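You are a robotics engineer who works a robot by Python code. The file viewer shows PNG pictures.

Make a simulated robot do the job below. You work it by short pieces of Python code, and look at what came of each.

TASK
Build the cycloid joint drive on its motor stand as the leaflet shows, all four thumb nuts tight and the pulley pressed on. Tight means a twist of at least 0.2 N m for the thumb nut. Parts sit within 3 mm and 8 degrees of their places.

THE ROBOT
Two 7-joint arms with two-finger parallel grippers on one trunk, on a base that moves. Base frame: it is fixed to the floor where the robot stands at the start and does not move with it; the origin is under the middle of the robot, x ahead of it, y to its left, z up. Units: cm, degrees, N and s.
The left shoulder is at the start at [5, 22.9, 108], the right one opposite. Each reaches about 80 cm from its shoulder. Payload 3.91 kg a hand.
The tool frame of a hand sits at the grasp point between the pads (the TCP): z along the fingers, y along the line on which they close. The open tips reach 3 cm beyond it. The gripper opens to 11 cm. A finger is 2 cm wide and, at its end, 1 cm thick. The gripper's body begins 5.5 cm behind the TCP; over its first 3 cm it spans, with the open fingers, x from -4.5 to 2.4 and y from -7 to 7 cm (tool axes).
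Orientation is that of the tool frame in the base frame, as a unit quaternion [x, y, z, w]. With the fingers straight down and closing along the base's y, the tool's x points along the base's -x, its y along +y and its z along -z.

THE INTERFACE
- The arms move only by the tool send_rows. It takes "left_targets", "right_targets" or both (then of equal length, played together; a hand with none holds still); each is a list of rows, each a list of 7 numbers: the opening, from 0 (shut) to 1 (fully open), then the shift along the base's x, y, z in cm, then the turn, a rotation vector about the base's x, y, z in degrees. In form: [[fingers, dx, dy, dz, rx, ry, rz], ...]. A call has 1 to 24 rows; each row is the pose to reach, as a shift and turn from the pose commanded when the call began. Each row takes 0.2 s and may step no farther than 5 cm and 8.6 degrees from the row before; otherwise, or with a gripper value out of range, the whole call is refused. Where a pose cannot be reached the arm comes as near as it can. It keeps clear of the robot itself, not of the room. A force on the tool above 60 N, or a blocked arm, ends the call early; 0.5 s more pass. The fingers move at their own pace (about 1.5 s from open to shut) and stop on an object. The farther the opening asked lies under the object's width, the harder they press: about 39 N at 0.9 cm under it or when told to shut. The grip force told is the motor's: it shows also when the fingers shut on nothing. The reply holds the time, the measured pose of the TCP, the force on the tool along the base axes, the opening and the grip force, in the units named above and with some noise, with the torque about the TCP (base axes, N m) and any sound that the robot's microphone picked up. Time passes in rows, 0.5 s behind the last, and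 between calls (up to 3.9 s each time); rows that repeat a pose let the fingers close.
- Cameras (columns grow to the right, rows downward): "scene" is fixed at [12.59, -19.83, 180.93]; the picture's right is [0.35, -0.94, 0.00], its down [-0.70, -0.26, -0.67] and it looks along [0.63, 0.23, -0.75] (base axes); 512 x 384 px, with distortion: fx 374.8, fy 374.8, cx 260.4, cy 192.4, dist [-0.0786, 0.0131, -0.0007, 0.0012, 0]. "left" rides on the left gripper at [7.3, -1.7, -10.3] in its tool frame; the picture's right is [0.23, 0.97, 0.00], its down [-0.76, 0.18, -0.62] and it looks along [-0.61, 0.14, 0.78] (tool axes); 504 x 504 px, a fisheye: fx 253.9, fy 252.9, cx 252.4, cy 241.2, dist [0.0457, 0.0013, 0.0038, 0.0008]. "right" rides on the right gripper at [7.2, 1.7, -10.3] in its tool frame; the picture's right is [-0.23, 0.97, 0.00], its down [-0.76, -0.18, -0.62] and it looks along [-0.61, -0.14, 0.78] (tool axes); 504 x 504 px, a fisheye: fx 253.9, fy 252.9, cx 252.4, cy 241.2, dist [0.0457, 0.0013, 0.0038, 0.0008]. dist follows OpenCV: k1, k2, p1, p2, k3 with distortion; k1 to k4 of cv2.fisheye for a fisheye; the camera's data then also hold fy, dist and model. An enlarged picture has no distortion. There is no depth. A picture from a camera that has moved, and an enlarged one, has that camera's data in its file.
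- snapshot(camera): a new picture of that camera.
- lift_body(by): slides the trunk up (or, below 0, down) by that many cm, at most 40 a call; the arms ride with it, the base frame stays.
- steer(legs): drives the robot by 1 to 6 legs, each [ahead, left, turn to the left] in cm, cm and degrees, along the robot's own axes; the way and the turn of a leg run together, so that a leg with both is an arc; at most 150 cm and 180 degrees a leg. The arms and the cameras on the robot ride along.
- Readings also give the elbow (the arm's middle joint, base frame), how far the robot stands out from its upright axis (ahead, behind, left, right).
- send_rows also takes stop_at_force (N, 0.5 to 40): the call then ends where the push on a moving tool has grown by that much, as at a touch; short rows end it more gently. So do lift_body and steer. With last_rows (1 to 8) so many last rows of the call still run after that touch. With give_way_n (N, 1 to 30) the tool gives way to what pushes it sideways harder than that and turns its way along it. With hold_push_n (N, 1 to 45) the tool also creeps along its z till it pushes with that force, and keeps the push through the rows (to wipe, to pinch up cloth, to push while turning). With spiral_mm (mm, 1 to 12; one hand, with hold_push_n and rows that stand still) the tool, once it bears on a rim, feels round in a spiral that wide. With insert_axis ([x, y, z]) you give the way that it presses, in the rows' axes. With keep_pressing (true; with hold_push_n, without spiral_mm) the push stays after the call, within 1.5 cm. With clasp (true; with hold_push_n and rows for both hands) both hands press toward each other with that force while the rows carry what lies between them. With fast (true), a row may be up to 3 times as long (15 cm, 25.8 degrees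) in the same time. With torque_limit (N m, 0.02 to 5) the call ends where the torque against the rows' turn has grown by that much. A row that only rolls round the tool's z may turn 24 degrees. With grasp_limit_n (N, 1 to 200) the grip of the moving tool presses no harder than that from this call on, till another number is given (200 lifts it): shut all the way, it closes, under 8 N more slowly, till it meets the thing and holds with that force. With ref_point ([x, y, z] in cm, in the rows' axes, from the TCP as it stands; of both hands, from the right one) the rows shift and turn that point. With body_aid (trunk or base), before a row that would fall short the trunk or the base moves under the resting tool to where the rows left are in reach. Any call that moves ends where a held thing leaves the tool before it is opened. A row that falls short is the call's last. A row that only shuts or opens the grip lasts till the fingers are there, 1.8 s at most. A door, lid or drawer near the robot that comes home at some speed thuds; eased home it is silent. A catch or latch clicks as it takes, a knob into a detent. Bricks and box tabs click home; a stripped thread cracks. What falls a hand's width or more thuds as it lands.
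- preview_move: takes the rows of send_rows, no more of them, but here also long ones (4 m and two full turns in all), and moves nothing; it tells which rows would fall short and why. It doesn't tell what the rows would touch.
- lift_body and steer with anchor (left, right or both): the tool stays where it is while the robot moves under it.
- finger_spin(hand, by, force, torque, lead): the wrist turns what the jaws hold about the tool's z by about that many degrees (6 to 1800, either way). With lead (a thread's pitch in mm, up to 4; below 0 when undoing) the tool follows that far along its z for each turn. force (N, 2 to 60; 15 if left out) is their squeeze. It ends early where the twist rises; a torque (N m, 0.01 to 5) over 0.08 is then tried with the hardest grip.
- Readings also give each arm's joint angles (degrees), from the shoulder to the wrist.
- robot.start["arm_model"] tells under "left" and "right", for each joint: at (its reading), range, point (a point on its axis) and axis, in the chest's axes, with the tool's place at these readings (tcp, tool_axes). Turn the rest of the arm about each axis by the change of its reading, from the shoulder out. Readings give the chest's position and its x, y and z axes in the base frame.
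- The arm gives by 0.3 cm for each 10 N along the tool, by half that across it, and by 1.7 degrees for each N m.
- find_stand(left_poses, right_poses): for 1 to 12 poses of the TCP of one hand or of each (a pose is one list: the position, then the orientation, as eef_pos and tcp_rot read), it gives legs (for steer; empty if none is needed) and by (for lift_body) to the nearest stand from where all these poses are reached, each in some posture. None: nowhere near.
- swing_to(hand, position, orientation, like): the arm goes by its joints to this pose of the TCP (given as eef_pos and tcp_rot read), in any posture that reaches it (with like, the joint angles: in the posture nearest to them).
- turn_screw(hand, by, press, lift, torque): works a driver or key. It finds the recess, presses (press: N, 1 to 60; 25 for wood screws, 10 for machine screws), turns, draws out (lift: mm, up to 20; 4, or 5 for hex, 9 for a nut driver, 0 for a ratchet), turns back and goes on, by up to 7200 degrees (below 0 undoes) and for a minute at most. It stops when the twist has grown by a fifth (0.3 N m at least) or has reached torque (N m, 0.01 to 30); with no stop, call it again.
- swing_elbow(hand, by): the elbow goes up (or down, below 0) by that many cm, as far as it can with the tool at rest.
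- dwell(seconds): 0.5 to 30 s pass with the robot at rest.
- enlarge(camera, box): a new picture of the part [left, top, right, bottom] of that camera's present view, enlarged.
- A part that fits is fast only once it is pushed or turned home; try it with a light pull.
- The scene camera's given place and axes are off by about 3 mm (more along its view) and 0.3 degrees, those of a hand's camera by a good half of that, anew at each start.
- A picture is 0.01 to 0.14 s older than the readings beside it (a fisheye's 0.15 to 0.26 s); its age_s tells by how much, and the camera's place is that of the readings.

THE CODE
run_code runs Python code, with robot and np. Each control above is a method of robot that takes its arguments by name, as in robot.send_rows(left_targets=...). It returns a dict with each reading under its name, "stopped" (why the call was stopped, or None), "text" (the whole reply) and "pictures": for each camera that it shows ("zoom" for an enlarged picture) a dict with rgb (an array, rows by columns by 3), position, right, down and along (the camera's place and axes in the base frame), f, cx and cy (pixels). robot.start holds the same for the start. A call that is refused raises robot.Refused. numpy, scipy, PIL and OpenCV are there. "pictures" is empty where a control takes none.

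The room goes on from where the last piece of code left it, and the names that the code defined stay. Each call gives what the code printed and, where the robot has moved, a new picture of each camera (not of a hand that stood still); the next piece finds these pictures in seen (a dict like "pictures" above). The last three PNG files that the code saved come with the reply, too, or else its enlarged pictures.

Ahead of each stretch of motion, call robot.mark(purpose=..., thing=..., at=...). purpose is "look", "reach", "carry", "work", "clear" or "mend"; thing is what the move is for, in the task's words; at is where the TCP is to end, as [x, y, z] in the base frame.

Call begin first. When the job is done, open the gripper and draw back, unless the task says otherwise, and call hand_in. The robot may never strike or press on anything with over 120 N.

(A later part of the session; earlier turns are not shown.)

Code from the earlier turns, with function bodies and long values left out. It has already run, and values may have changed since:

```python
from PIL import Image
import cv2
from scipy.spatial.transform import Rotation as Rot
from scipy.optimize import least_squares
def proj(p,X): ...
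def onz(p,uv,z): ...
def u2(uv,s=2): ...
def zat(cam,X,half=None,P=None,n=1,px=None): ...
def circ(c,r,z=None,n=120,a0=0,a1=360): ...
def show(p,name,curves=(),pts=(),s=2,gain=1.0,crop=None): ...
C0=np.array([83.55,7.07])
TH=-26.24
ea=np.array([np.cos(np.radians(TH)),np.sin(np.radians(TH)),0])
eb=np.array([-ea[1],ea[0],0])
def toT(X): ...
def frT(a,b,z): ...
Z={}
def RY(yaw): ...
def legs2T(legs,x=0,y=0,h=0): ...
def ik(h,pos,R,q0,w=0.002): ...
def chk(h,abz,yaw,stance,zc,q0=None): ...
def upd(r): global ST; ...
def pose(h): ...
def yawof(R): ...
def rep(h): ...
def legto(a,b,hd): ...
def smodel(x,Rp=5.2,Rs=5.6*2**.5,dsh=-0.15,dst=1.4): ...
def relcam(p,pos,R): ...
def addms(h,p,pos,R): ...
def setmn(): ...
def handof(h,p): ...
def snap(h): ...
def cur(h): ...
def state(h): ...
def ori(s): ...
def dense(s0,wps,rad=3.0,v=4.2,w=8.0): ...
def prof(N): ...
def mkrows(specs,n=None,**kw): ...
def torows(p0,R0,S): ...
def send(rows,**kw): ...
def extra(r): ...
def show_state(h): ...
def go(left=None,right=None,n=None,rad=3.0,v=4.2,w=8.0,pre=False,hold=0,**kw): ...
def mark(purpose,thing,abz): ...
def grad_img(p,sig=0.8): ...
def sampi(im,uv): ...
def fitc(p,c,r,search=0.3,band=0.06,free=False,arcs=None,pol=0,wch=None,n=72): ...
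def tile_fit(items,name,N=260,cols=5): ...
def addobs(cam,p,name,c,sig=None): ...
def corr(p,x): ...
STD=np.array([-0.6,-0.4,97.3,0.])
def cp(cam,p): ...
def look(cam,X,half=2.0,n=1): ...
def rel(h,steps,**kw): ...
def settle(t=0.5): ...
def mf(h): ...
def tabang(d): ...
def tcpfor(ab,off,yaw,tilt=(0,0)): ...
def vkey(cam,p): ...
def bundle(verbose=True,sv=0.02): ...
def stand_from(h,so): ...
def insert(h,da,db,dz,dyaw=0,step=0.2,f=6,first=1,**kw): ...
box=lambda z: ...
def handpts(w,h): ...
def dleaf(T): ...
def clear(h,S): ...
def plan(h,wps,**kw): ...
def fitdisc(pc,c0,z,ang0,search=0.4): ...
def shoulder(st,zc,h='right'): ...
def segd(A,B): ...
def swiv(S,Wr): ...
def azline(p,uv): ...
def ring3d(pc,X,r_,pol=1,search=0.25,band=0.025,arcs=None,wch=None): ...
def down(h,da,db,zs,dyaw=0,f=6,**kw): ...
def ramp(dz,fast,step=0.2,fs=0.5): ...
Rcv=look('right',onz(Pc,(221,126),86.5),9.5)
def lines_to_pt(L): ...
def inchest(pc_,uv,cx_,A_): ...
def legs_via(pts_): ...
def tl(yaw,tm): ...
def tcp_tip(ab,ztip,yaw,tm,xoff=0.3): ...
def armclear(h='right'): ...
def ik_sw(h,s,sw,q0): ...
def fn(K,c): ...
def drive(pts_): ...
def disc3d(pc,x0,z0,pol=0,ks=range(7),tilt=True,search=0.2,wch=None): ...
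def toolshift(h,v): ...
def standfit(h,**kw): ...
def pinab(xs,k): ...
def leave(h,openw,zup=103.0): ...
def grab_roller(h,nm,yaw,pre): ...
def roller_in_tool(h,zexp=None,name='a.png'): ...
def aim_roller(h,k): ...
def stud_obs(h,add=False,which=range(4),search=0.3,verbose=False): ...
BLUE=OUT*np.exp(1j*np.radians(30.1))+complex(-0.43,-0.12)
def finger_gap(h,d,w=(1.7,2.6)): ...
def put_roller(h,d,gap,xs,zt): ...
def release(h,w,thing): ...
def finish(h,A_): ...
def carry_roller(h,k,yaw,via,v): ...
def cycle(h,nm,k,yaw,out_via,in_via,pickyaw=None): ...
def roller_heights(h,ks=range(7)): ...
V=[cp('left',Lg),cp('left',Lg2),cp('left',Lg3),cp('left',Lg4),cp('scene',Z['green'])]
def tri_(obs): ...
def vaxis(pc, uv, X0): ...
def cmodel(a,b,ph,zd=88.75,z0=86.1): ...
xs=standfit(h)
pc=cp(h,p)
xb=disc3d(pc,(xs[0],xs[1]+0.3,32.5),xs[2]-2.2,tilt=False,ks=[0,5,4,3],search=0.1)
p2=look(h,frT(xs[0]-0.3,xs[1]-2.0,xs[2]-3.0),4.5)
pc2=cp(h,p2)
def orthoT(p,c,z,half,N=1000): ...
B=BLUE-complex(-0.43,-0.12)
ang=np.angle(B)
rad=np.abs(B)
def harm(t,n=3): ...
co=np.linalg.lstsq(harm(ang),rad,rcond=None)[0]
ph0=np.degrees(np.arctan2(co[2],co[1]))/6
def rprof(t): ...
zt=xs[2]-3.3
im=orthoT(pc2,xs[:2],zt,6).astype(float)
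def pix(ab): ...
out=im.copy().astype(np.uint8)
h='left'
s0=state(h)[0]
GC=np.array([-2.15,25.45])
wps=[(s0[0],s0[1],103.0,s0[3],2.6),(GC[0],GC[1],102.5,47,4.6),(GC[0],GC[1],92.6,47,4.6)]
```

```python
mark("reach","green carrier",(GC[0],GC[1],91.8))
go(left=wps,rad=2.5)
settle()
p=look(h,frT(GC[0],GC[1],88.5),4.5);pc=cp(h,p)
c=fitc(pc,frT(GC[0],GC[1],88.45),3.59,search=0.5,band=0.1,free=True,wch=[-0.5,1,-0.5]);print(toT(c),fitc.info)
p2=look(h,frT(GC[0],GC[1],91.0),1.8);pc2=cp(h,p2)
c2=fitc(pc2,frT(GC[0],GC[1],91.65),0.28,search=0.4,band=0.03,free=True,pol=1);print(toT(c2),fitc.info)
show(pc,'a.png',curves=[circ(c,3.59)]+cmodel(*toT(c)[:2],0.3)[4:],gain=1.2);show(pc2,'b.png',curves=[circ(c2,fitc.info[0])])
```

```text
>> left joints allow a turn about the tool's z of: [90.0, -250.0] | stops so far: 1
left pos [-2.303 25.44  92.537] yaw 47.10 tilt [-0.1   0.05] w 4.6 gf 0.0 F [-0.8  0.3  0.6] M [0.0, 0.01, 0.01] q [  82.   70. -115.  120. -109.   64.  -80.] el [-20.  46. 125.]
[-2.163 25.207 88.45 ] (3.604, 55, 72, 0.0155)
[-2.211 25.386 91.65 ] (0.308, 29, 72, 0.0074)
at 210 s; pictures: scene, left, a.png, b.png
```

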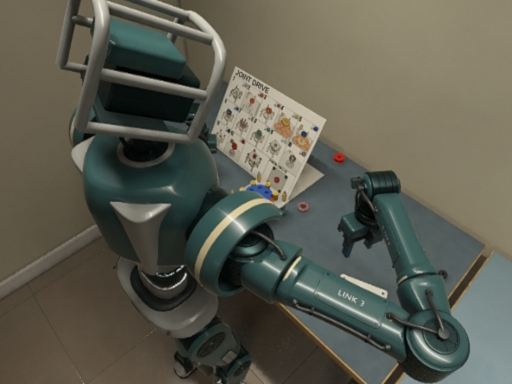

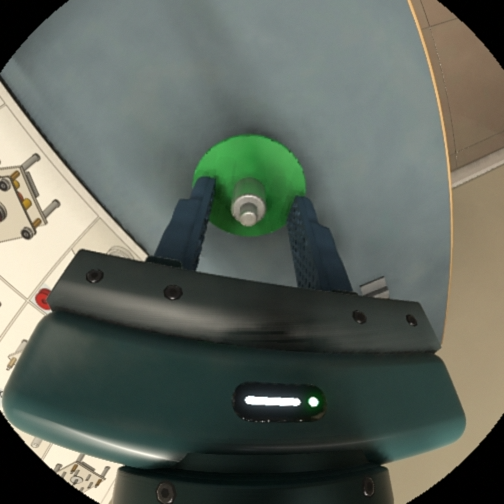

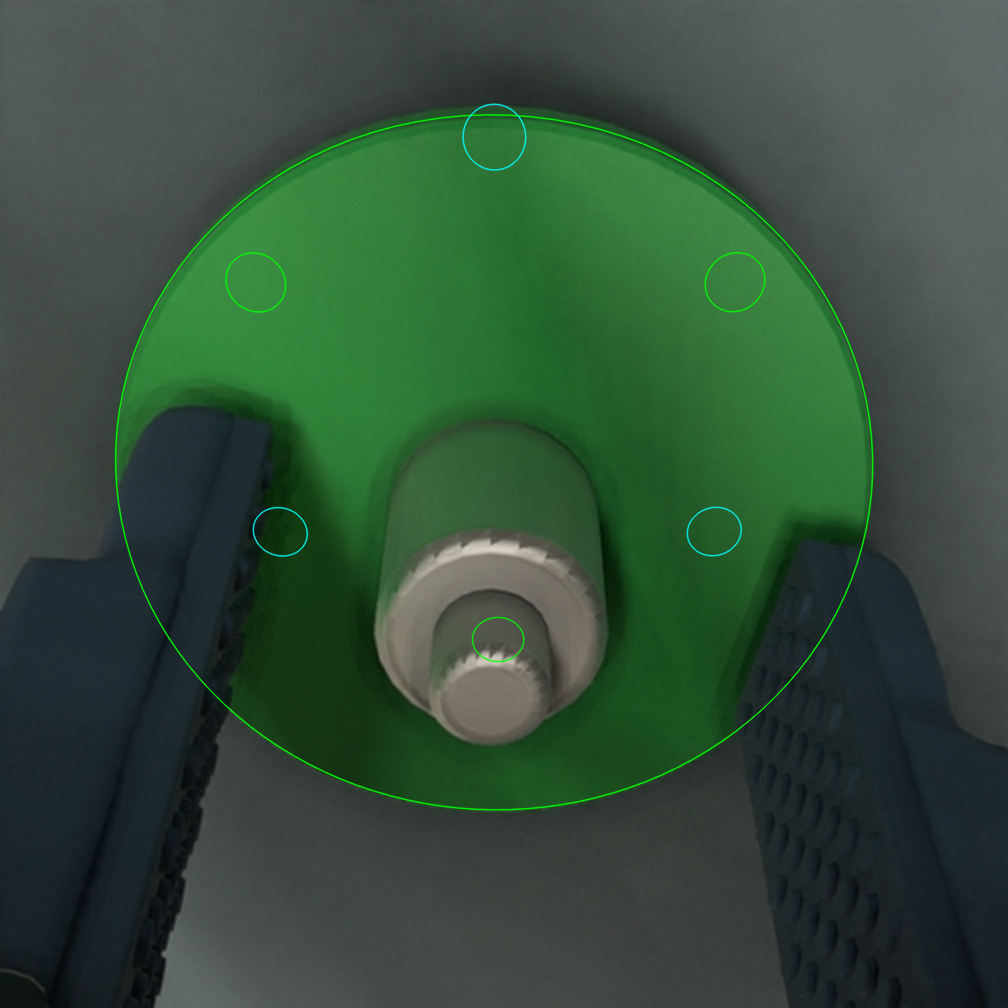

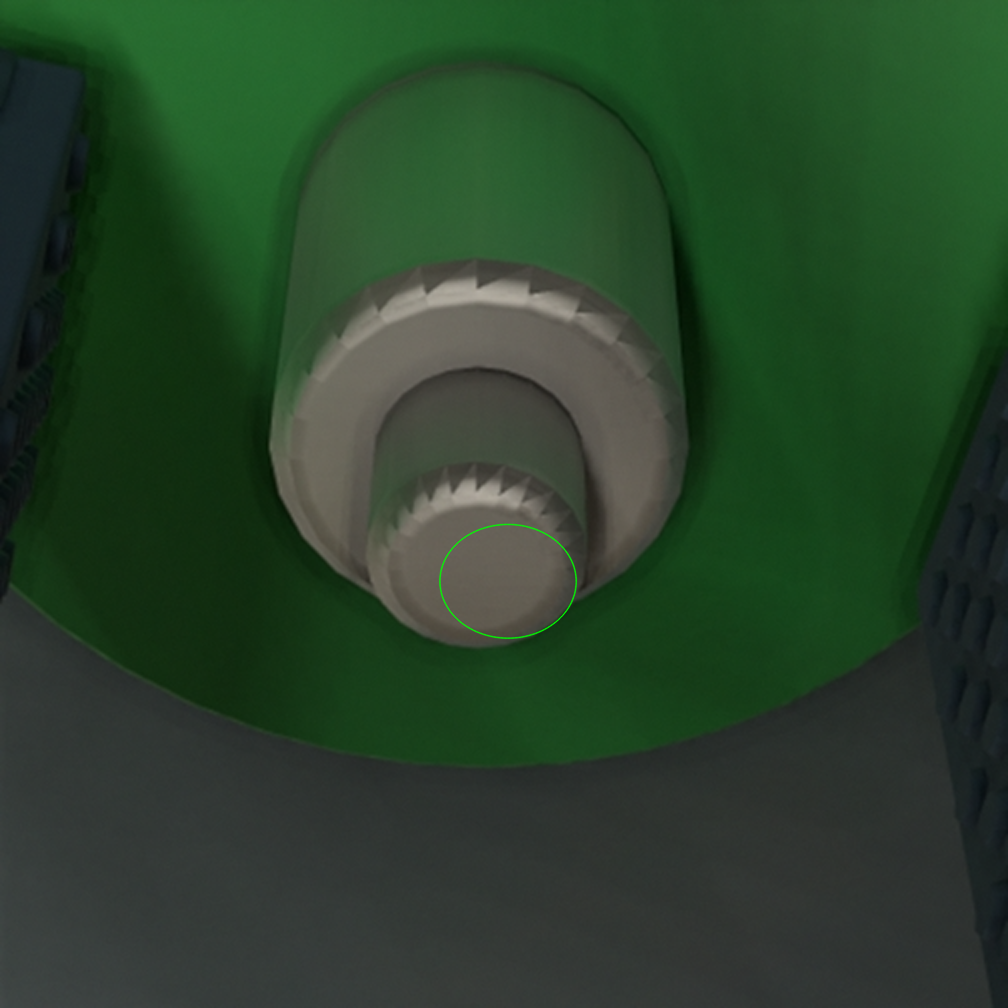

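```python
p0,R0=cur(h)
cen=frT(-2.14,25.25,88.4)
v=R0.inv().apply(cen-p0);print('in tool',v)
d=toolshift(h,[0,v[1],0]);print(d)
r=rel(h,[(3.6,d[0],d[1],-0.4),(2.8,d[0],d[1],-0.72),(0,d[0],d[1],-0.72)],grasp_limit_n=30)
settle()
p0,R0=cur(h)
p=look(h,p0+R0.apply([0,0,3.4]),4.5);pc=cp(h,p);Gh0=p
c=fitc(pc,frT(-2.14,25.25,88.4),3.6,search=0.3,band=0.1,free=True,wch=[-0.5,1,-0.5]);print(toT(c),fitc.info,R0.inv().apply(c-p0))
show(pc,'a.png',curves=[circ(c,3.6)]+cmodel(*toT(c)[:2],0.3)[4:],gain=1.2)
print(mf(h))
```

```text
in tool [ 0.002 -0.225  4.166]
[ 0.165 -0.153  0.   ]
dt 1.5 stops so far: 1
left pos [-2.158 25.361 91.779] yaw 47.07 tilt [-0.17  0.06] w 1.88 gf 27.3 F [-0.1 -0.2 -0.4] M [0.03, 0.04, -0.03] q [  81.   70. -115.  119. -110.   63.  -80.] el [-19.  45. 125.]
[-2.174 25.301 88.4  ] (3.598, 56, 72, 0.0172) [ 0.047 -0.017  3.389]
[ 0.25 -0.33  0.07]
at 212 s; pictures: scene, left, a.png
```

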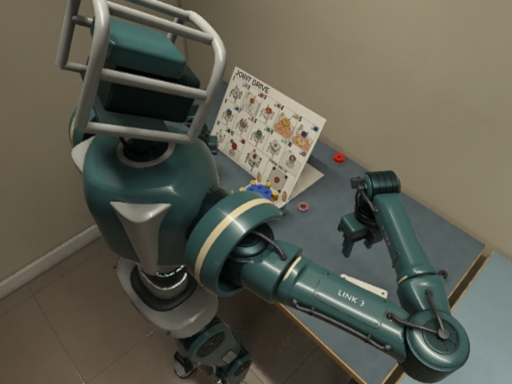

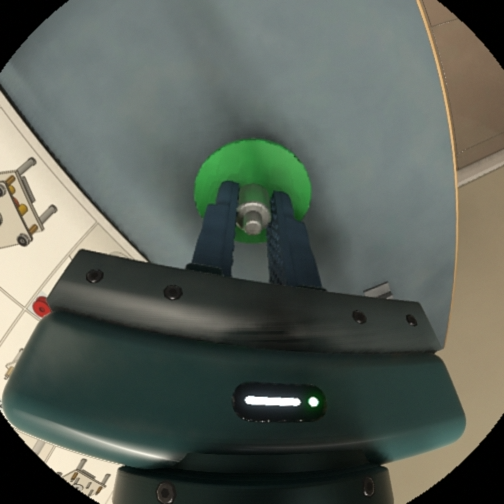

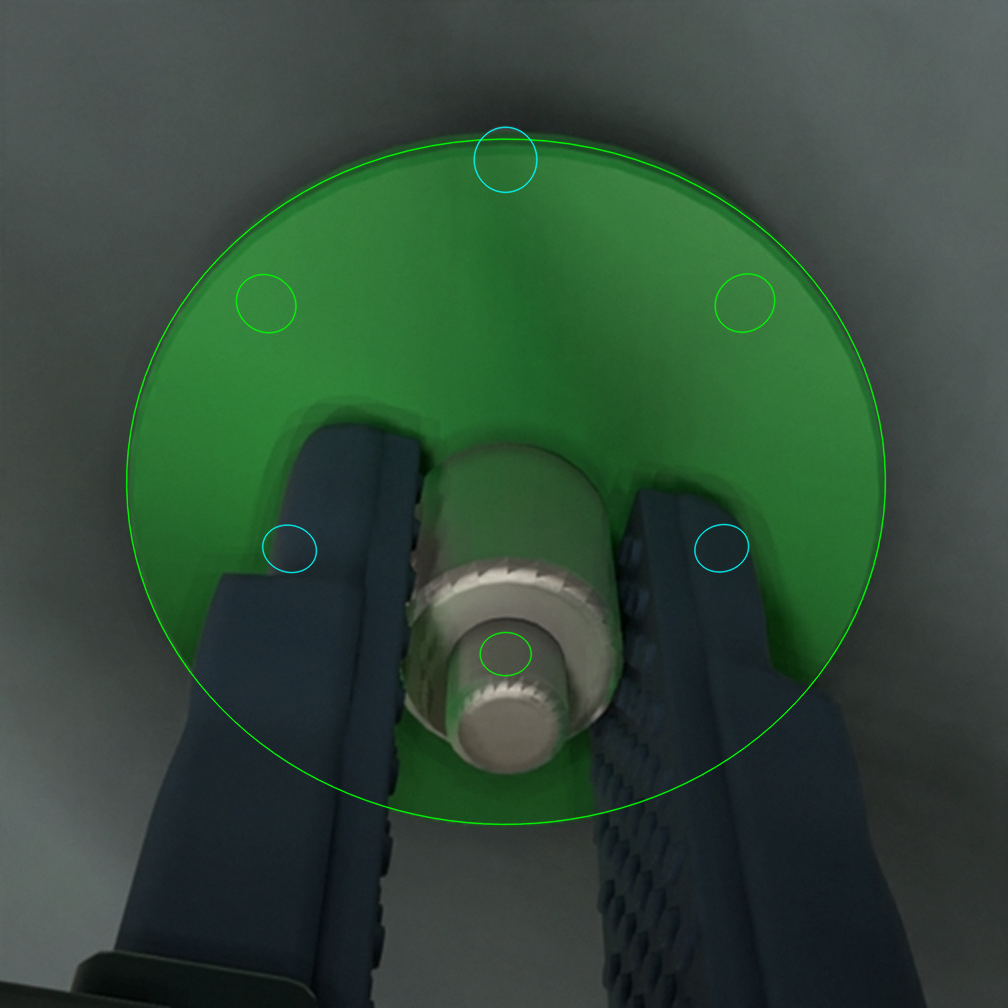

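```python
from scipy.spatial import ConvexHull
from scipy.ndimage import map_coordinates, gaussian_filter
def hull_poly(pc,circles,n=240):
    t=np.linspace(0,2*np.pi,n,endpoint=False);P=[]
    for c,r,Rm in circles:
        P.append(c+Rm.apply(np.c_[r*np.cos(t),r*np.sin(t),0*t]))
    uv=proj(pc,np.vstack(P));H=ConvexHull(uv);return uv[H.vertices],H.equations
def sil_pts(pc,circles,feat,search=6,step=4,bgok=None):
    poly,eq=hull_poly(pc,circles);poly=np.vstack([poly,poly[:1]])
    s=np.r_[0,np.cumsum(np.linalg.norm(np.diff(poly,axis=0),axis=1))];q=np.arange(0,s[-1],step)
    P=np.c_[np.interp(q,s,poly[:,0]),np.interp(q,s,poly[:,1])];k=(P@eq[:,:2].T+eq[:,2]).argmax(1);Nn=eq[k,:2]
    im=np.asarray(pc['rgb'],float);out=[];t=np.linspace(-search,search,int(search*8+1))
    for p_,n_ in zip(P,Nn):
        L=p_+t[:,None]*n_
        if L.min()<1 or L[:,0].max()>im.shape[1]-2 or L[:,1].max()>im.shape[0]-2: continue
        rgb=np.stack([map_coordinates(im[...,j],[L[:,1],L[:,0]],order=1) for j in range(3)],1)
        g=feat(rgb);go_=g[-6:].mean();gi=g[:6].mean()
        if bgok is not None and not bgok(rgb[-6:].mean(0),rgb[:6].mean(0)): continue
        if gi-go_<8: continue
        j=np.where(g>go_+max(5,0.12*(gi-go_)))[0].max()
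        if j<10 or j>len(t)-8: continue
        lvl=(g[j-10:j-6].mean()+go_)/2;j2=np.where(g[:j+1]>lvl)[0].max()
        out.append(p_+n_*(t[j2]+(t[1]-t[0])*(g[j2]-lvl)/max(g[j2]-g[j2+1],1e-6)))
    return np.array(out)
def sil_res(pc,circles,P):
    _,eq=hull_poly(pc,circles);return (P@eq[:,:2].T+eq[:,2]).max(1)
I=Rot.identity()
gfeat=lambda c:c[...,1]-0.5*(c[...,0]+c[...,2])
gok=lambda o,i: gfeat(o)<12 and gfeat(i)>18 and o[2]<o[1]+8 and o.mean()>30
VV=V+[cp('left',Gh0)]
def gdisc(X,R,t,Rm=I): return [(X,R,Rm),(X+Rm.apply([0,0,-t]),R,Rm)]
pts=[]
for pc in VV:
    c=fitc(pc,frT(-2.15,25.35,88.35),3.6,search=0.4,band=0.1,free=False,wch=[-0.5,1,-0.5])
    P=sil_pts(pc,gdisc(c,3.62,0.3),gfeat,search=9,bgok=gok);pts.append(P);print(len(P))
def res(x):
    o=[]
    for i,(pc,P) in enumerate(zip(VV,pts)):
        dd=x[5+3*i:8+3*i];o+=[sil_res(pc,gdisc(frT(*x[:3])+dd,x[3],x[4]),P)/np.sqrt(len(P)/30)/0.25,dd/(0.1 if i!=4 else 0.15)]
    return np.concatenate(o)
s=least_squares(res,np.r_[-2.15,25.35,88.4,3.62,0.3,np.zeros(18)],loss='soft_l1',diff_step=None,x_scale=0.1)
print(s.x[:5],s.x[5:].reshape(-1,3))
for i,(pc,P) in enumerate(zip(VV,pts)): print(np.median(np.abs(sil_res(pc,gdisc(frT(*s.x[:3])+s.x[5+3*i:8+3*i],s.x[3],s.x[4]),P))).round(2),end=' ')
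print(R0.inv().apply(frT(*s.x[:3])+s.x[-3:]-p0))
```

```text
253
98
115
100
55
222
[-2.136 25.378 88.412  3.608  0.41 ] [[ 0.06   0.094  0.04 ]
 [-0.007 -0.155 -0.014]
 [-0.08  -0.011 -0.067]
 [-0.02   0.015  0.07 ]
 [ 0.145  0.058  0.078]
 [-0.009 -0.012 -0.066]]
0.17 0.18 0.16 0.15 0.11 0.19 [-0.023  0.     3.443]
at 212 s; pictures: none, as the robot has not moved
```

```python
GT=np.array([-0.01,0,3.42])
s0=state(h)[0];YG=47.08
t=tcpfor(STD[:2],GT,18.3)
wps=[(s0[0],s0[1],104.8,YG,0),(t[0],t[1],105.0,18.3,0),(t[0],t[1],101.4,18.3,0)]
mark("carry","green carrier",(t[0],t[1],99.1))
go(left=wps,rad=2.5,v=3.6)
settle()
xs=standfit(h);p0,R0=cur(h)
def green_in_tool(name=None):
    p0,R0=cur(h);p=look(h,p0+R0.apply([0,0,3.4]),4.5);pc=cp(h,p)
    X=p0+R0.apply(GT)
    P=sil_pts(pc,gdisc(X,3.6,0.41,R0*Rot.from_euler('x',180,degrees=True)),gfeat,search=9,bgok=lambda o,i: gfeat(i)>18 and gfeat(o)<gfeat(i)-15 and o.mean()>30 and not(o.mean()<60 and o[2]>o[1]+6 and o[2]<o[1]+30))
    Rm=R0*Rot.from_euler('x',180,degrees=True)
    s=least_squares(lambda x:sil_res(pc,gdisc(p0+R0.apply(x),3.6,0.41,Rm),P),GT,loss='soft_l1',f_scale=0.3)
    print('carrier in tool',s.x,len(P),np.median(np.abs(s.fun)).round(2))
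    return s.x,pc
v,pc=green_in_tool()
print('carrier',toT(p0+R0.apply(GT)),'offset',xs[:2]-toT(p0+R0.apply(GT+[0,0,2.2]))[:2])
show(pc,'a.png',curves=[circ(p0+R0.apply(GT),3.6)],gain=1.1)
```

```text
>> left joints allow a turn about the tool's z of: [100.0, -250.0] | stops so far: 1
left pos [ -0.517  -0.431 101.425] yaw 18.41 tilt [-0.04 -0.14] w 1.88 gf 26.9 F [-1.   0.9 -1.8] M [0.0, 0.01, 0.01] q [  90.   25. -104.  116.  -97.   77.  -71.] el [ -2.  29. 127.]
stand [-0.473 -0.48  97.24   0.257] studs [0, 1, 3] res 0.56
carrier in tool [-0.01  -0.002  3.425] 193 0.21
carrier [-0.512 -0.405 98.034] offset [ 0.034 -0.074]
at 216 s; pictures: scene, left, a.png
```

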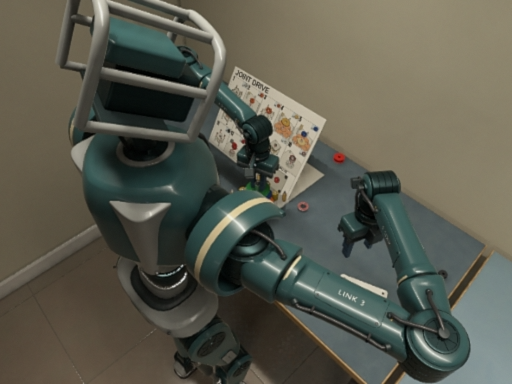

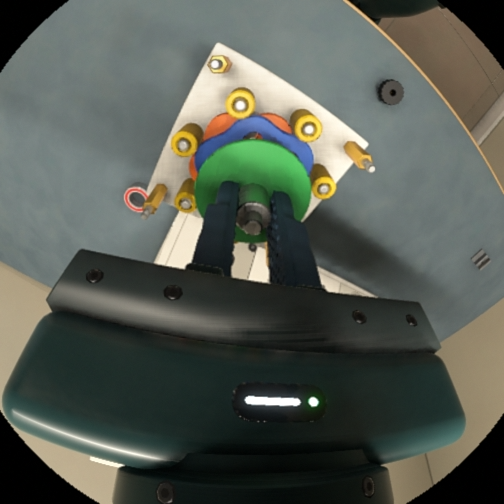

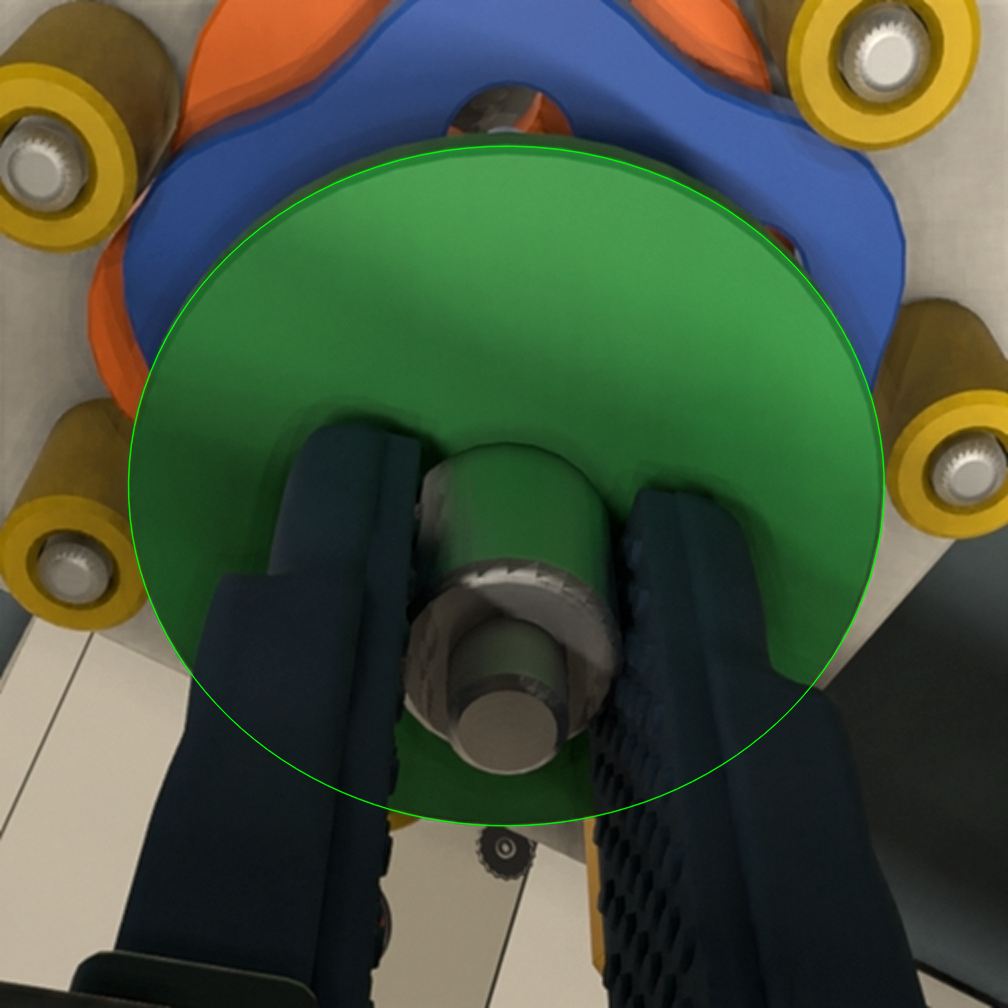

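```python
it,so=stud_obs(h,verbose=True);tile_fit(it,'b.png',cols=4,N=250)
t_=np.radians(211.5)
Xp=frT(xs[0]+2.8*np.cos(t_),xs[1]+2.8*np.sin(t_),95.5)
p=look(h,Xp,1.1);pc=cp(h,p)
cen=toT(p0+R0.apply(GT+[0,0,2.26]))
ph=0.3+state(h)[0][3]-YG+240;print(ph,cen)
Pp=frT(cen[0]+2.8*np.cos(np.radians(ph)),cen[1]+2.8*np.sin(np.radians(ph)),cen[2]+0.08)
show(pc,'a.png',curves=[circ(Pp,0.3),circ(frT(xs[0]+0.02+2.8*np.cos(np.radians(213)),xs[1]+0.263+2.8*np.sin(np.radians(213)),xs[2]-2.22),0.655)],gain=1.4)
show(pc,'c.png',gain=1.6)
```

```text
stud 0 [-0.055 -0.059  0.   ] (0.199, 72, 72, 0.0007) True
stud 1 [-0.177 -0.032  0.   ] (0.197, 59, 72, 0.0017) True
stud 2 [-0.144 -0.396  0.   ] (0.204, 40, 72, 0.0065) False
stud 3 [-0.077 -0.135  0.   ] (0.199, 72, 72, 0.001) True
211.6384117445577 [-0.507 -0.406 95.774]
at 216 s; pictures: b.png, a.png, c.png
```

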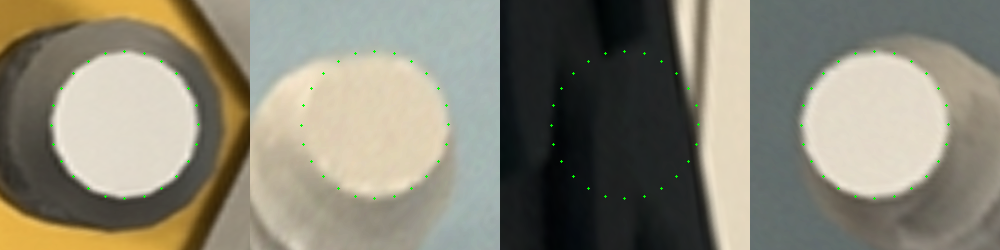

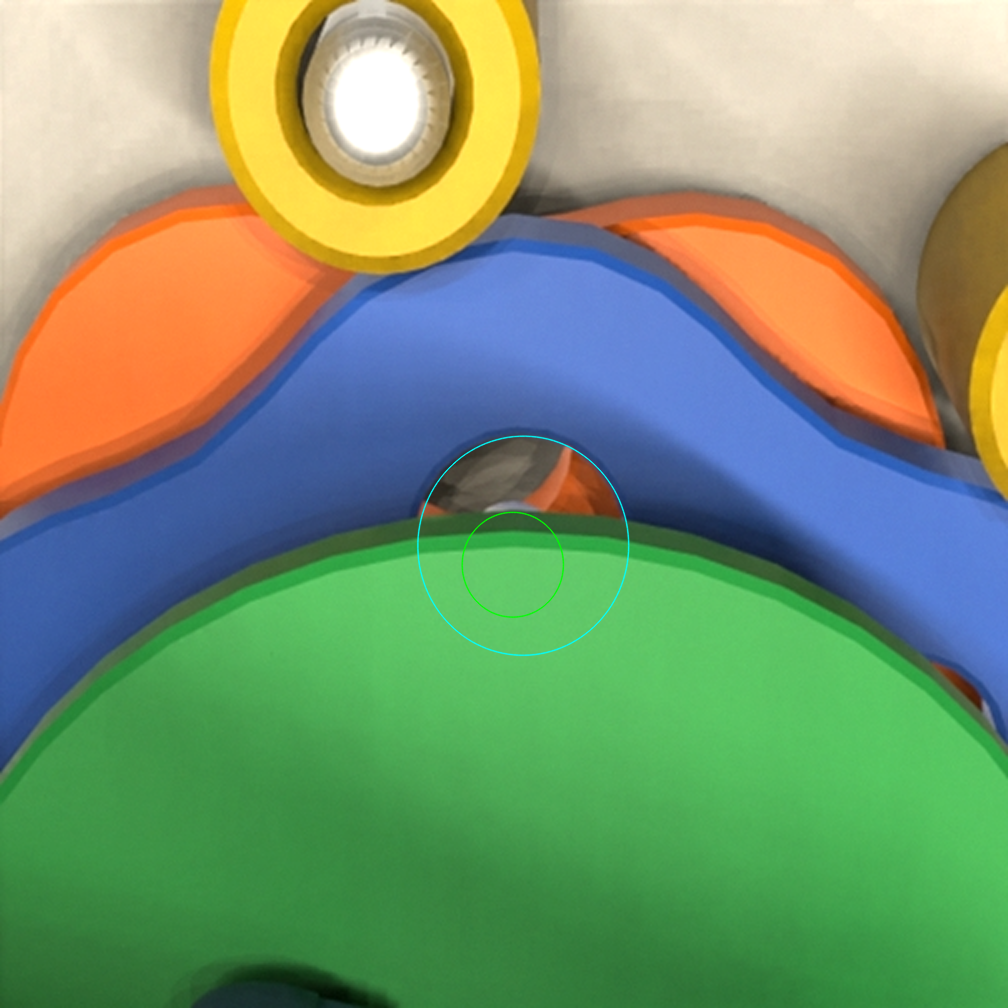

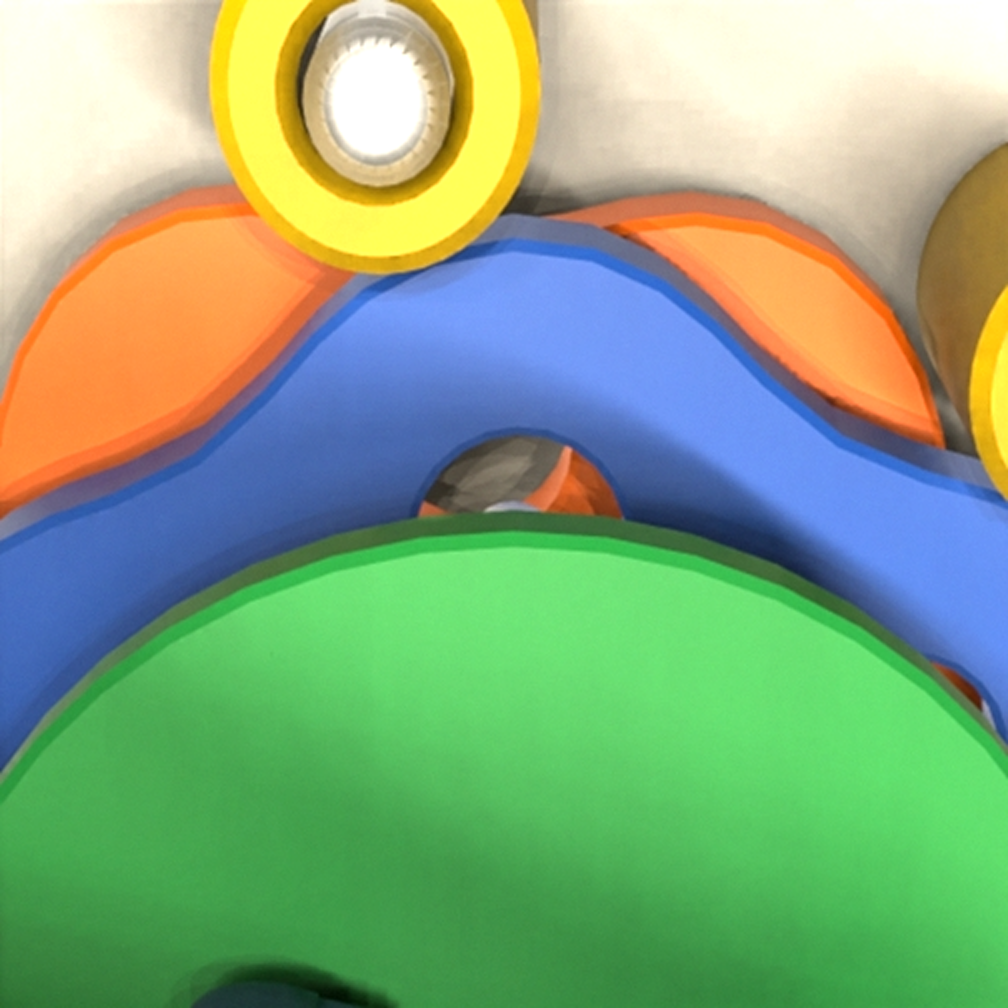

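```python
z0=state(h)[0][2]
mark("work","green carrier",(xs[0],xs[1],98.9))
r=down(h,0.034,-0.074,[-0.15]+[-0.15+z for z in ramp(2.55,0,step=0.2)],f=6)
settle();print('went',z0-state(h)[0][2],mf(h))
xs=standfit(h);p0,R0=cur(h)
v,pc=green_in_tool()
Cc=toT(p0+R0.apply(v));print('carrier',Cc,'offset',xs[:2]-Cc[:2],'disc bottom under stud top',xs[2]-Cc[2]+0.45)
show(pc,'a.png',gain=1.1)
```

```text
dt 3.5 stops so far: 1 | stopped in row 14 (left hand): the force on the tool changed by as much as was asked; the commanded pose now lies on the row's line, as far along as the tool got
left pos [-0.461 -0.497 99.176] yaw 18.37 tilt [-0.02 -0.32] w 1.88 gf 26.6 F [-0.1  0.7 -0.1] M [0.0, 0.02, 0.05] q [  87.   24. -106.  114. -100.   76.  -71.] el [ -2.  28. 126.]
went 2.2814428054904 [-0.32  0.15  0.33]
stand [-0.47  -0.498 97.342  0.216] studs [0, 1, 3] res 0.31
carrier in tool [-0.001 -0.001  3.403] 195 0.23
carrier [-0.437 -0.496 95.77 ] offset [-0.033 -0.002] disc bottom under stud top 2.0219060754430958
at 220 s; pictures: scene, left, a.png
```

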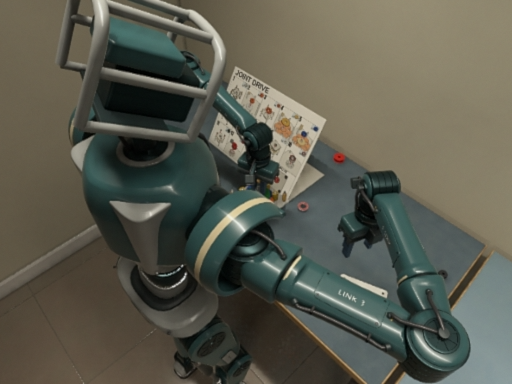

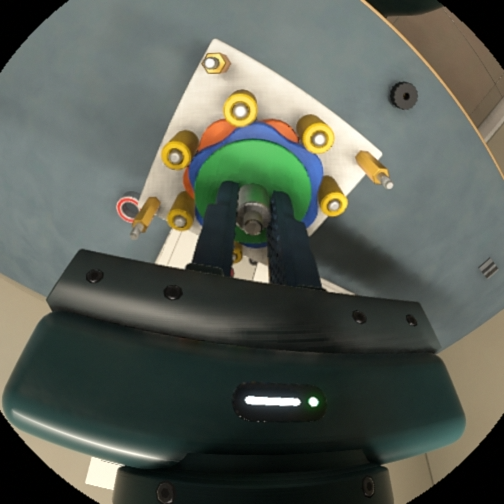

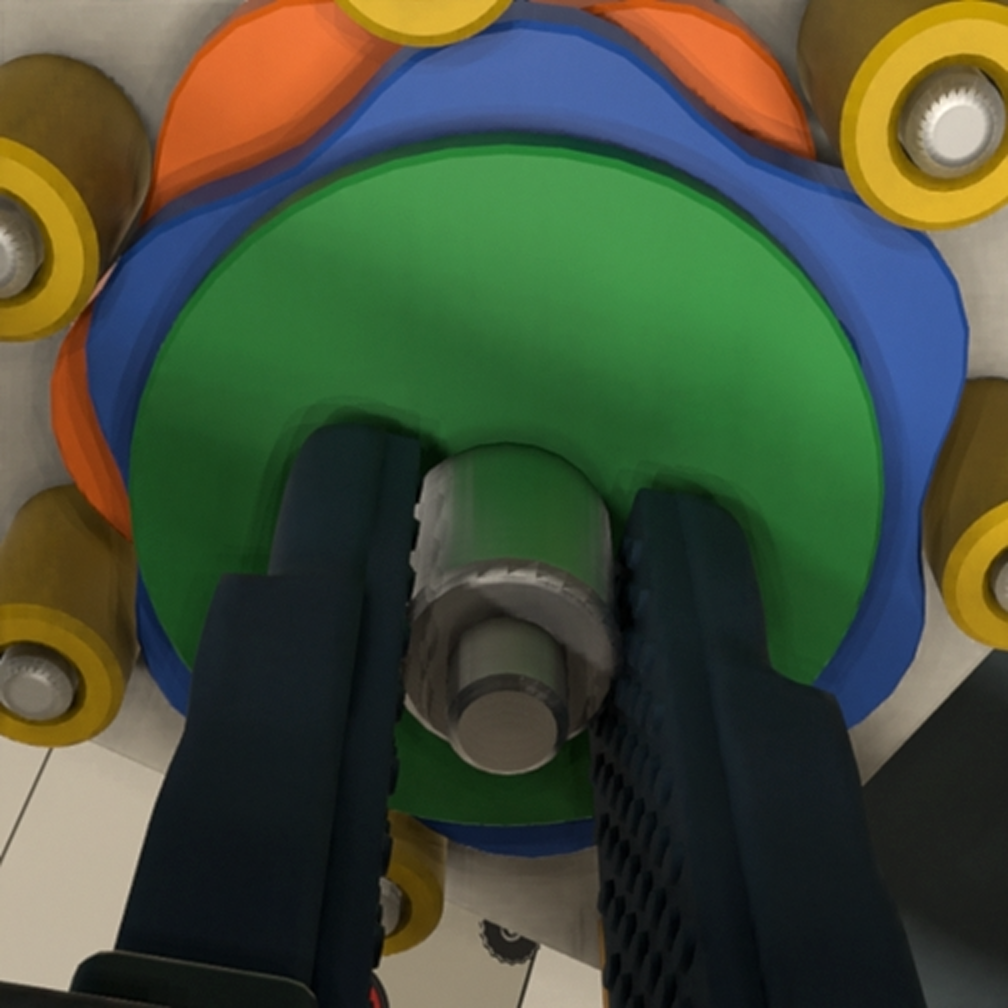

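```python
release(h,3.4,"green carrier")
settle()
xs=standfit(h);p0,R0=cur(h)
v,pc=green_in_tool()
Cc=toT(p0+R0.apply(v));print('carrier',Cc,'offset',xs[:2]-Cc[:2],'disc bottom under stud top',xs[2]-Cc[2]+0.45)
show(pc,'a.png',gain=1.1)
pcv=cp('right',Rcv);show(pcv,'b.png');print(toT(pcv['position']))
show(cp('scene',Z['cover']),'c.png')
```

```text
dt 1.0 stops so far: 1
left pos [-0.457 -0.494 99.172] yaw 18.39 tilt [-0.03 -0.3 ] w 3.37 gf 0.0 F [-0.9  0.3 -0.2] M [-0.01, 0.01, 0.01] q [  87.   24. -106.  114. -100.   76.  -71.] el [ -2.  28. 126.]
stand [-0.467 -0.506 97.34   0.219] studs [0, 1, 3] res 0.32
carrier in tool [-0.007  0.004  3.435] 195 0.3
carrier [-0.428 -0.498 95.738] offset [-0.039 -0.008] disc bottom under stud top 2.052590347415401
[ -0.086 -49.463 118.12 ]
at 221 s; pictures: scene, left, a.png, b.png, c.png
```

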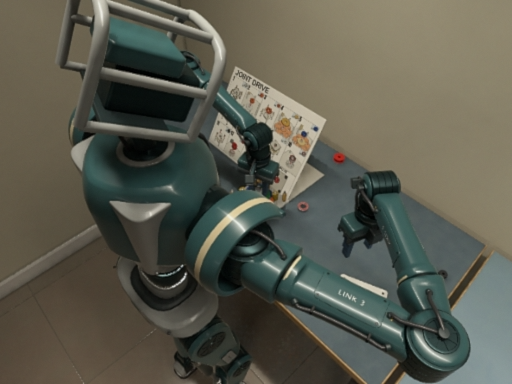

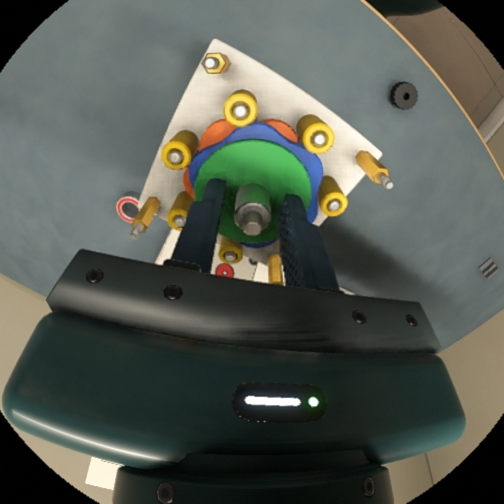

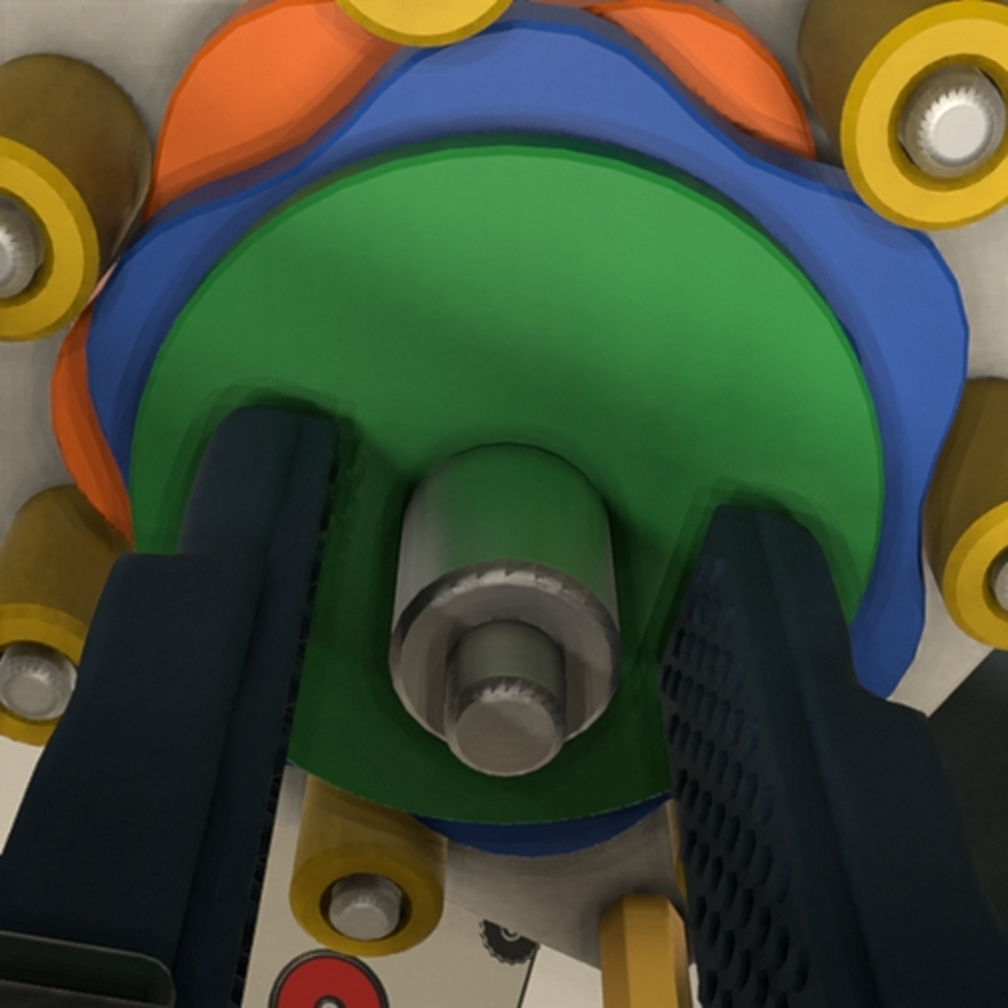

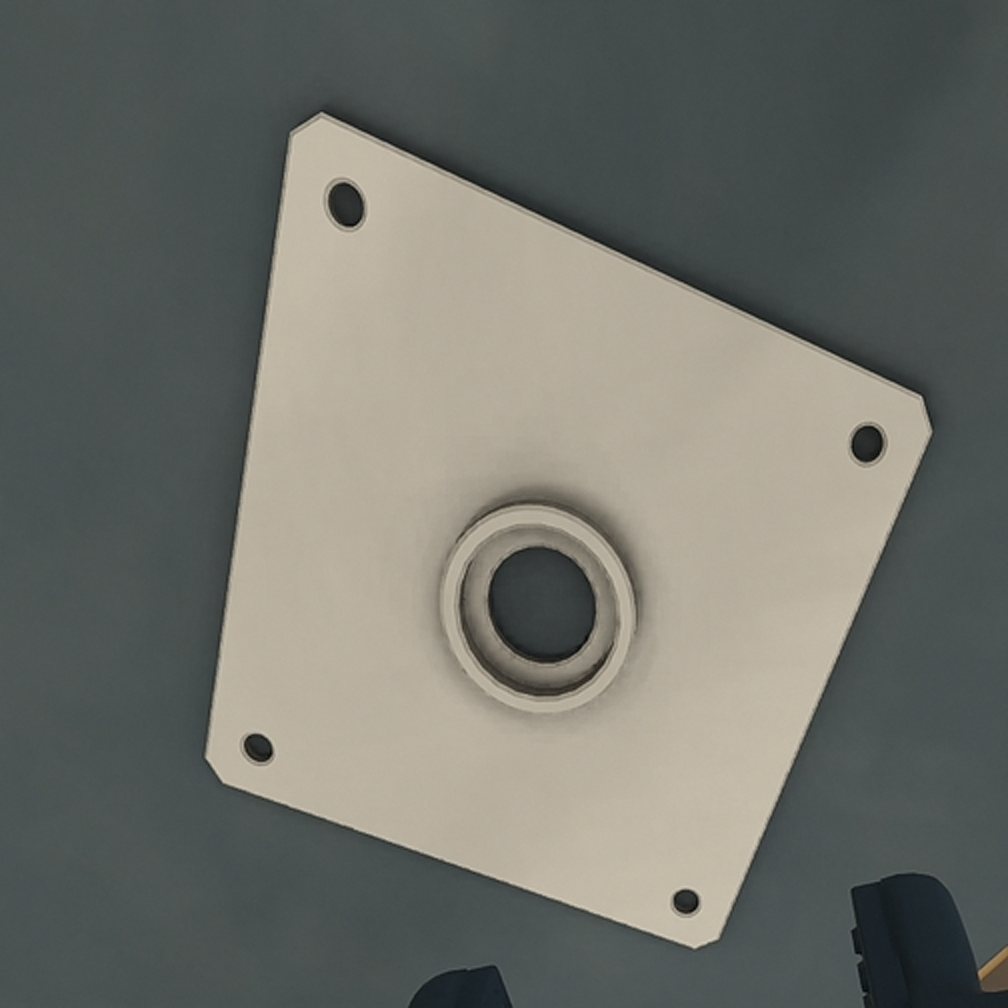

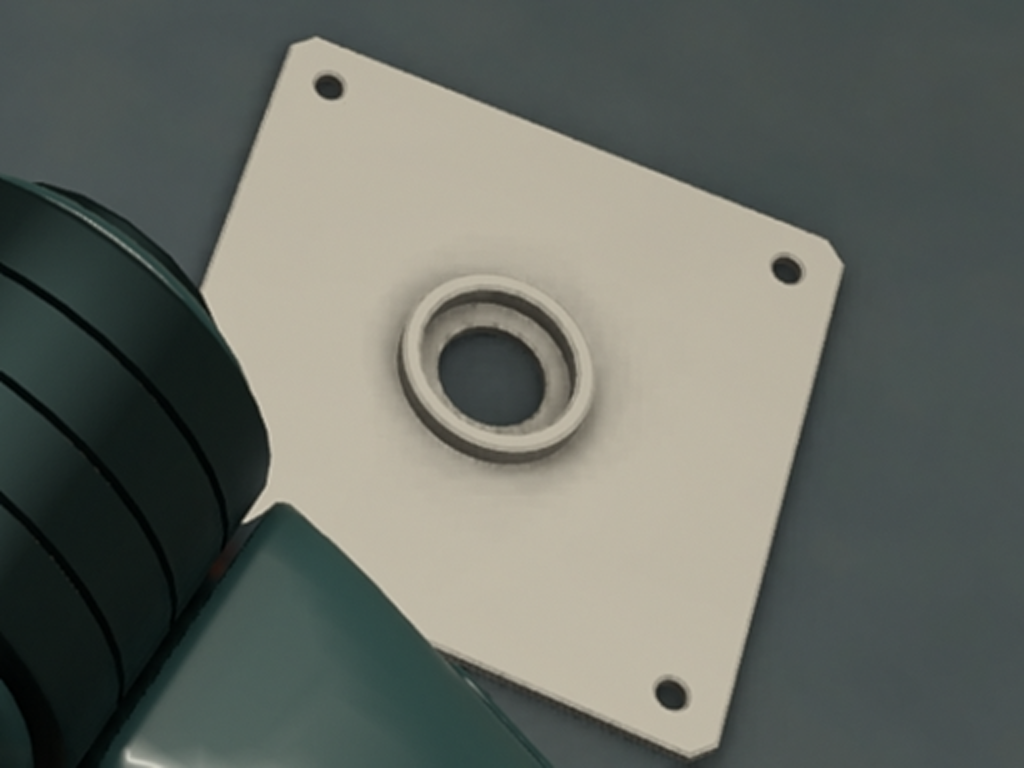

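```python
show_state('right')
hr='right'
p=look(hr,frT(-2,-41.8,86.5),11);pcr=cp(hr,p);Rcv2=p
hs=[toT(onz(pcv,u2(uv),86.45)) for uv in[(346,204),(867,443),(686,901),(258,748)]];print(np.array(hs))
def sq(x,r=5.6): return [frT(x[0],x[1],x[2])+Rot.from_euler('z',TH+x[3],degrees=True).apply([r*sa,r*sb,0]) for sa,sb in((-1,-1),(1,-1),(1,1),(-1,1))]
H=np.array(hs);cc=H.mean(0);an=np.degrees(np.angle(np.sum(((H[:,0]-cc[0])+1j*(H[:,1]-cc[1]))**4)*-1)/4);print(cc,an,np.linalg.norm(H-np.roll(H,1,0),axis=1))
show(pcr,'a.png',curves=[circ(X,0.34) for X in sq([cc[0],cc[1],86.45,an])])
```

```text
right pos [ -2.094 -35.988 109.395] yaw -109.97 tilt [0.25 0.01] w 5.01 gf 0.0 F [ 0.   0.7 -0.2] M [0.02, -0.03, -0.02] q [ 87.  79. -86. 131. -89.  91. -17.] el [-22. -58. 128.]
[[  5.202 -44.645  86.45 ]
 [ -5.185 -48.682  86.45 ]
 [ -9.232 -38.283  86.45 ]
 [  1.161 -34.229  86.45 ]]
[ -2.014 -41.46   86.45 ] 21.253709097319724 [11.172 11.144 11.158 11.156]
at 221 s; pictures: a.png
```

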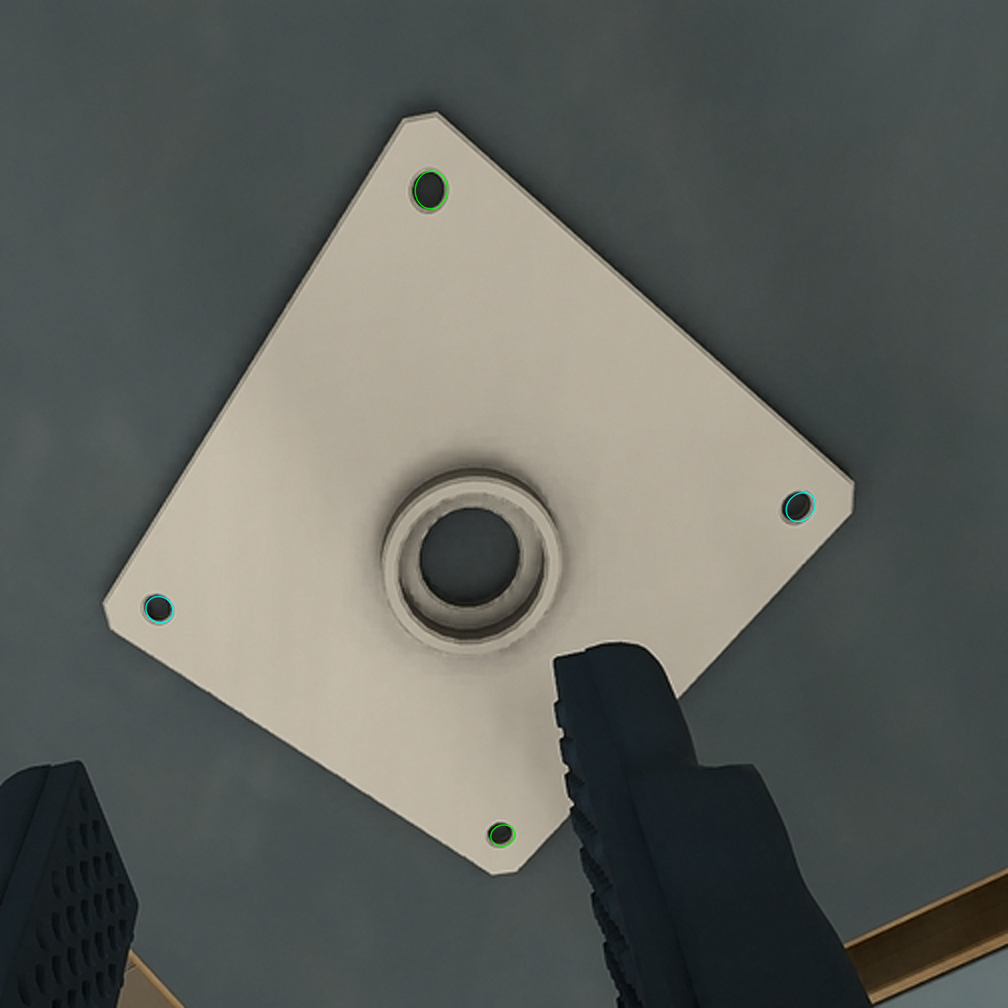

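```python
CV=np.array([-2.014,-41.46,86.45,21.25])
def cover_obs(hh,x,which=range(4),search=0.25,rr=0.44,verbose=True):
    P=snap(hh);S=sq(x);it=[];out={}
    for i in which:
        uv=proj(cp(hh,P),S[i])
        if not(6<uv[0]<498 and 6<uv[1]<300) or np.hypot(uv[0]-252,uv[1]-241)>262: continue
        p=zat(hh,S[i],px=42,P=cp(hh,P));pc=cp(hh,p)
        c=fitc(pc,S[i],0.36,search=search,band=0.04,free=True,pol=-1)
        c=fitc(pc,c,rr,search=0.04,band=0.025,free=True,pol=-1);inf=fitc.info
        ok=inf[3] is not None and inf[1]>44 and inf[3]<0.008 and abs(inf[0]-rr)<0.03
        if verbose: print('hole',i,toT(c)-toT(S[i]),inf,ok)
        it.append((pc,c,inf[0]))
        if ok: out[i]=(p,proj(pc,c))
    return it,out
it,co_=cover_obs(hr,CV);tile_fit(it,'b.png',cols=4,N=250)
pb=look(hr,frT(CV[0],CV[1],86.8),2.5);pcb=cp(hr,pb)
show(pcb,'a.png',gain=1.1)
VS=[pcv,pcb,cp('scene',Z['cover'])]
for name,r_,pol,arcs in(('top outer',1.95,1,None),('top inner',1.68,-1,None),('hole',1.1,-1,None)):
    for z in((86.9,87.3) if name!='hole' else (86.3,86.5)):
        print(name,z,[(np.round(toT(fitc(pc_,frT(CV[0],CV[1],z),r_,search=0.3,band=0.08,free=True,pol=pol))[:2],2),fitc.info[0]) for pc_ in VS])
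```

```text
hole 0 [-0.052  0.02   0.   ] (0.407, 50, 72, 0.0042) False
hole 1 [-0.068  0.034  0.   ] (0.421, 35, 72, 0.0029) False
hole 2 [-0.049  0.011  0.   ] (0.421, 36, 72, 0.0014) False
hole 3 [-0.034  0.039  0.   ] (0.419, 38, 72, 0.0021) False
top outer 86.9 [(array([ -1.76, -41.54]), 1.9), (array([ -1.97, -41.8 ]), 1.926), (array([ -2.4 , -41.47]), 1.897)]
top outer 87.3 [(array([ -1.99, -41.5 ]), 2.149), (array([ -2.08, -41.63]), 1.914), (array([ -2.43, -41.32]), 1.883)]
top inner 86.9 [(array([ -1.94, -41.14]), 1.636), (array([ -2.13, -41.72]), 1.694), (array([ -1.84, -41.39]), 1.716)]
top inner 87.3 [(array([ -2.04, -41.22]), 1.642), (array([ -2.08, -41.58]), 1.675), (array([ -2.05, -41.44]), 1.71)]
hole 86.3 [(array([ -2.02, -41.42]), 1.24), (array([ -2.07, -41.44]), 1.237), (array([ -2.  , -41.44]), 1.233)]
hole 86.5 [(array([ -2.01, -41.47]), 1.232), (array([ -2.05, -41.37]), 1.229), (array([ -2.11, -41.47]), 1.23)]
at 221 s; pictures: b.png, a.png
```

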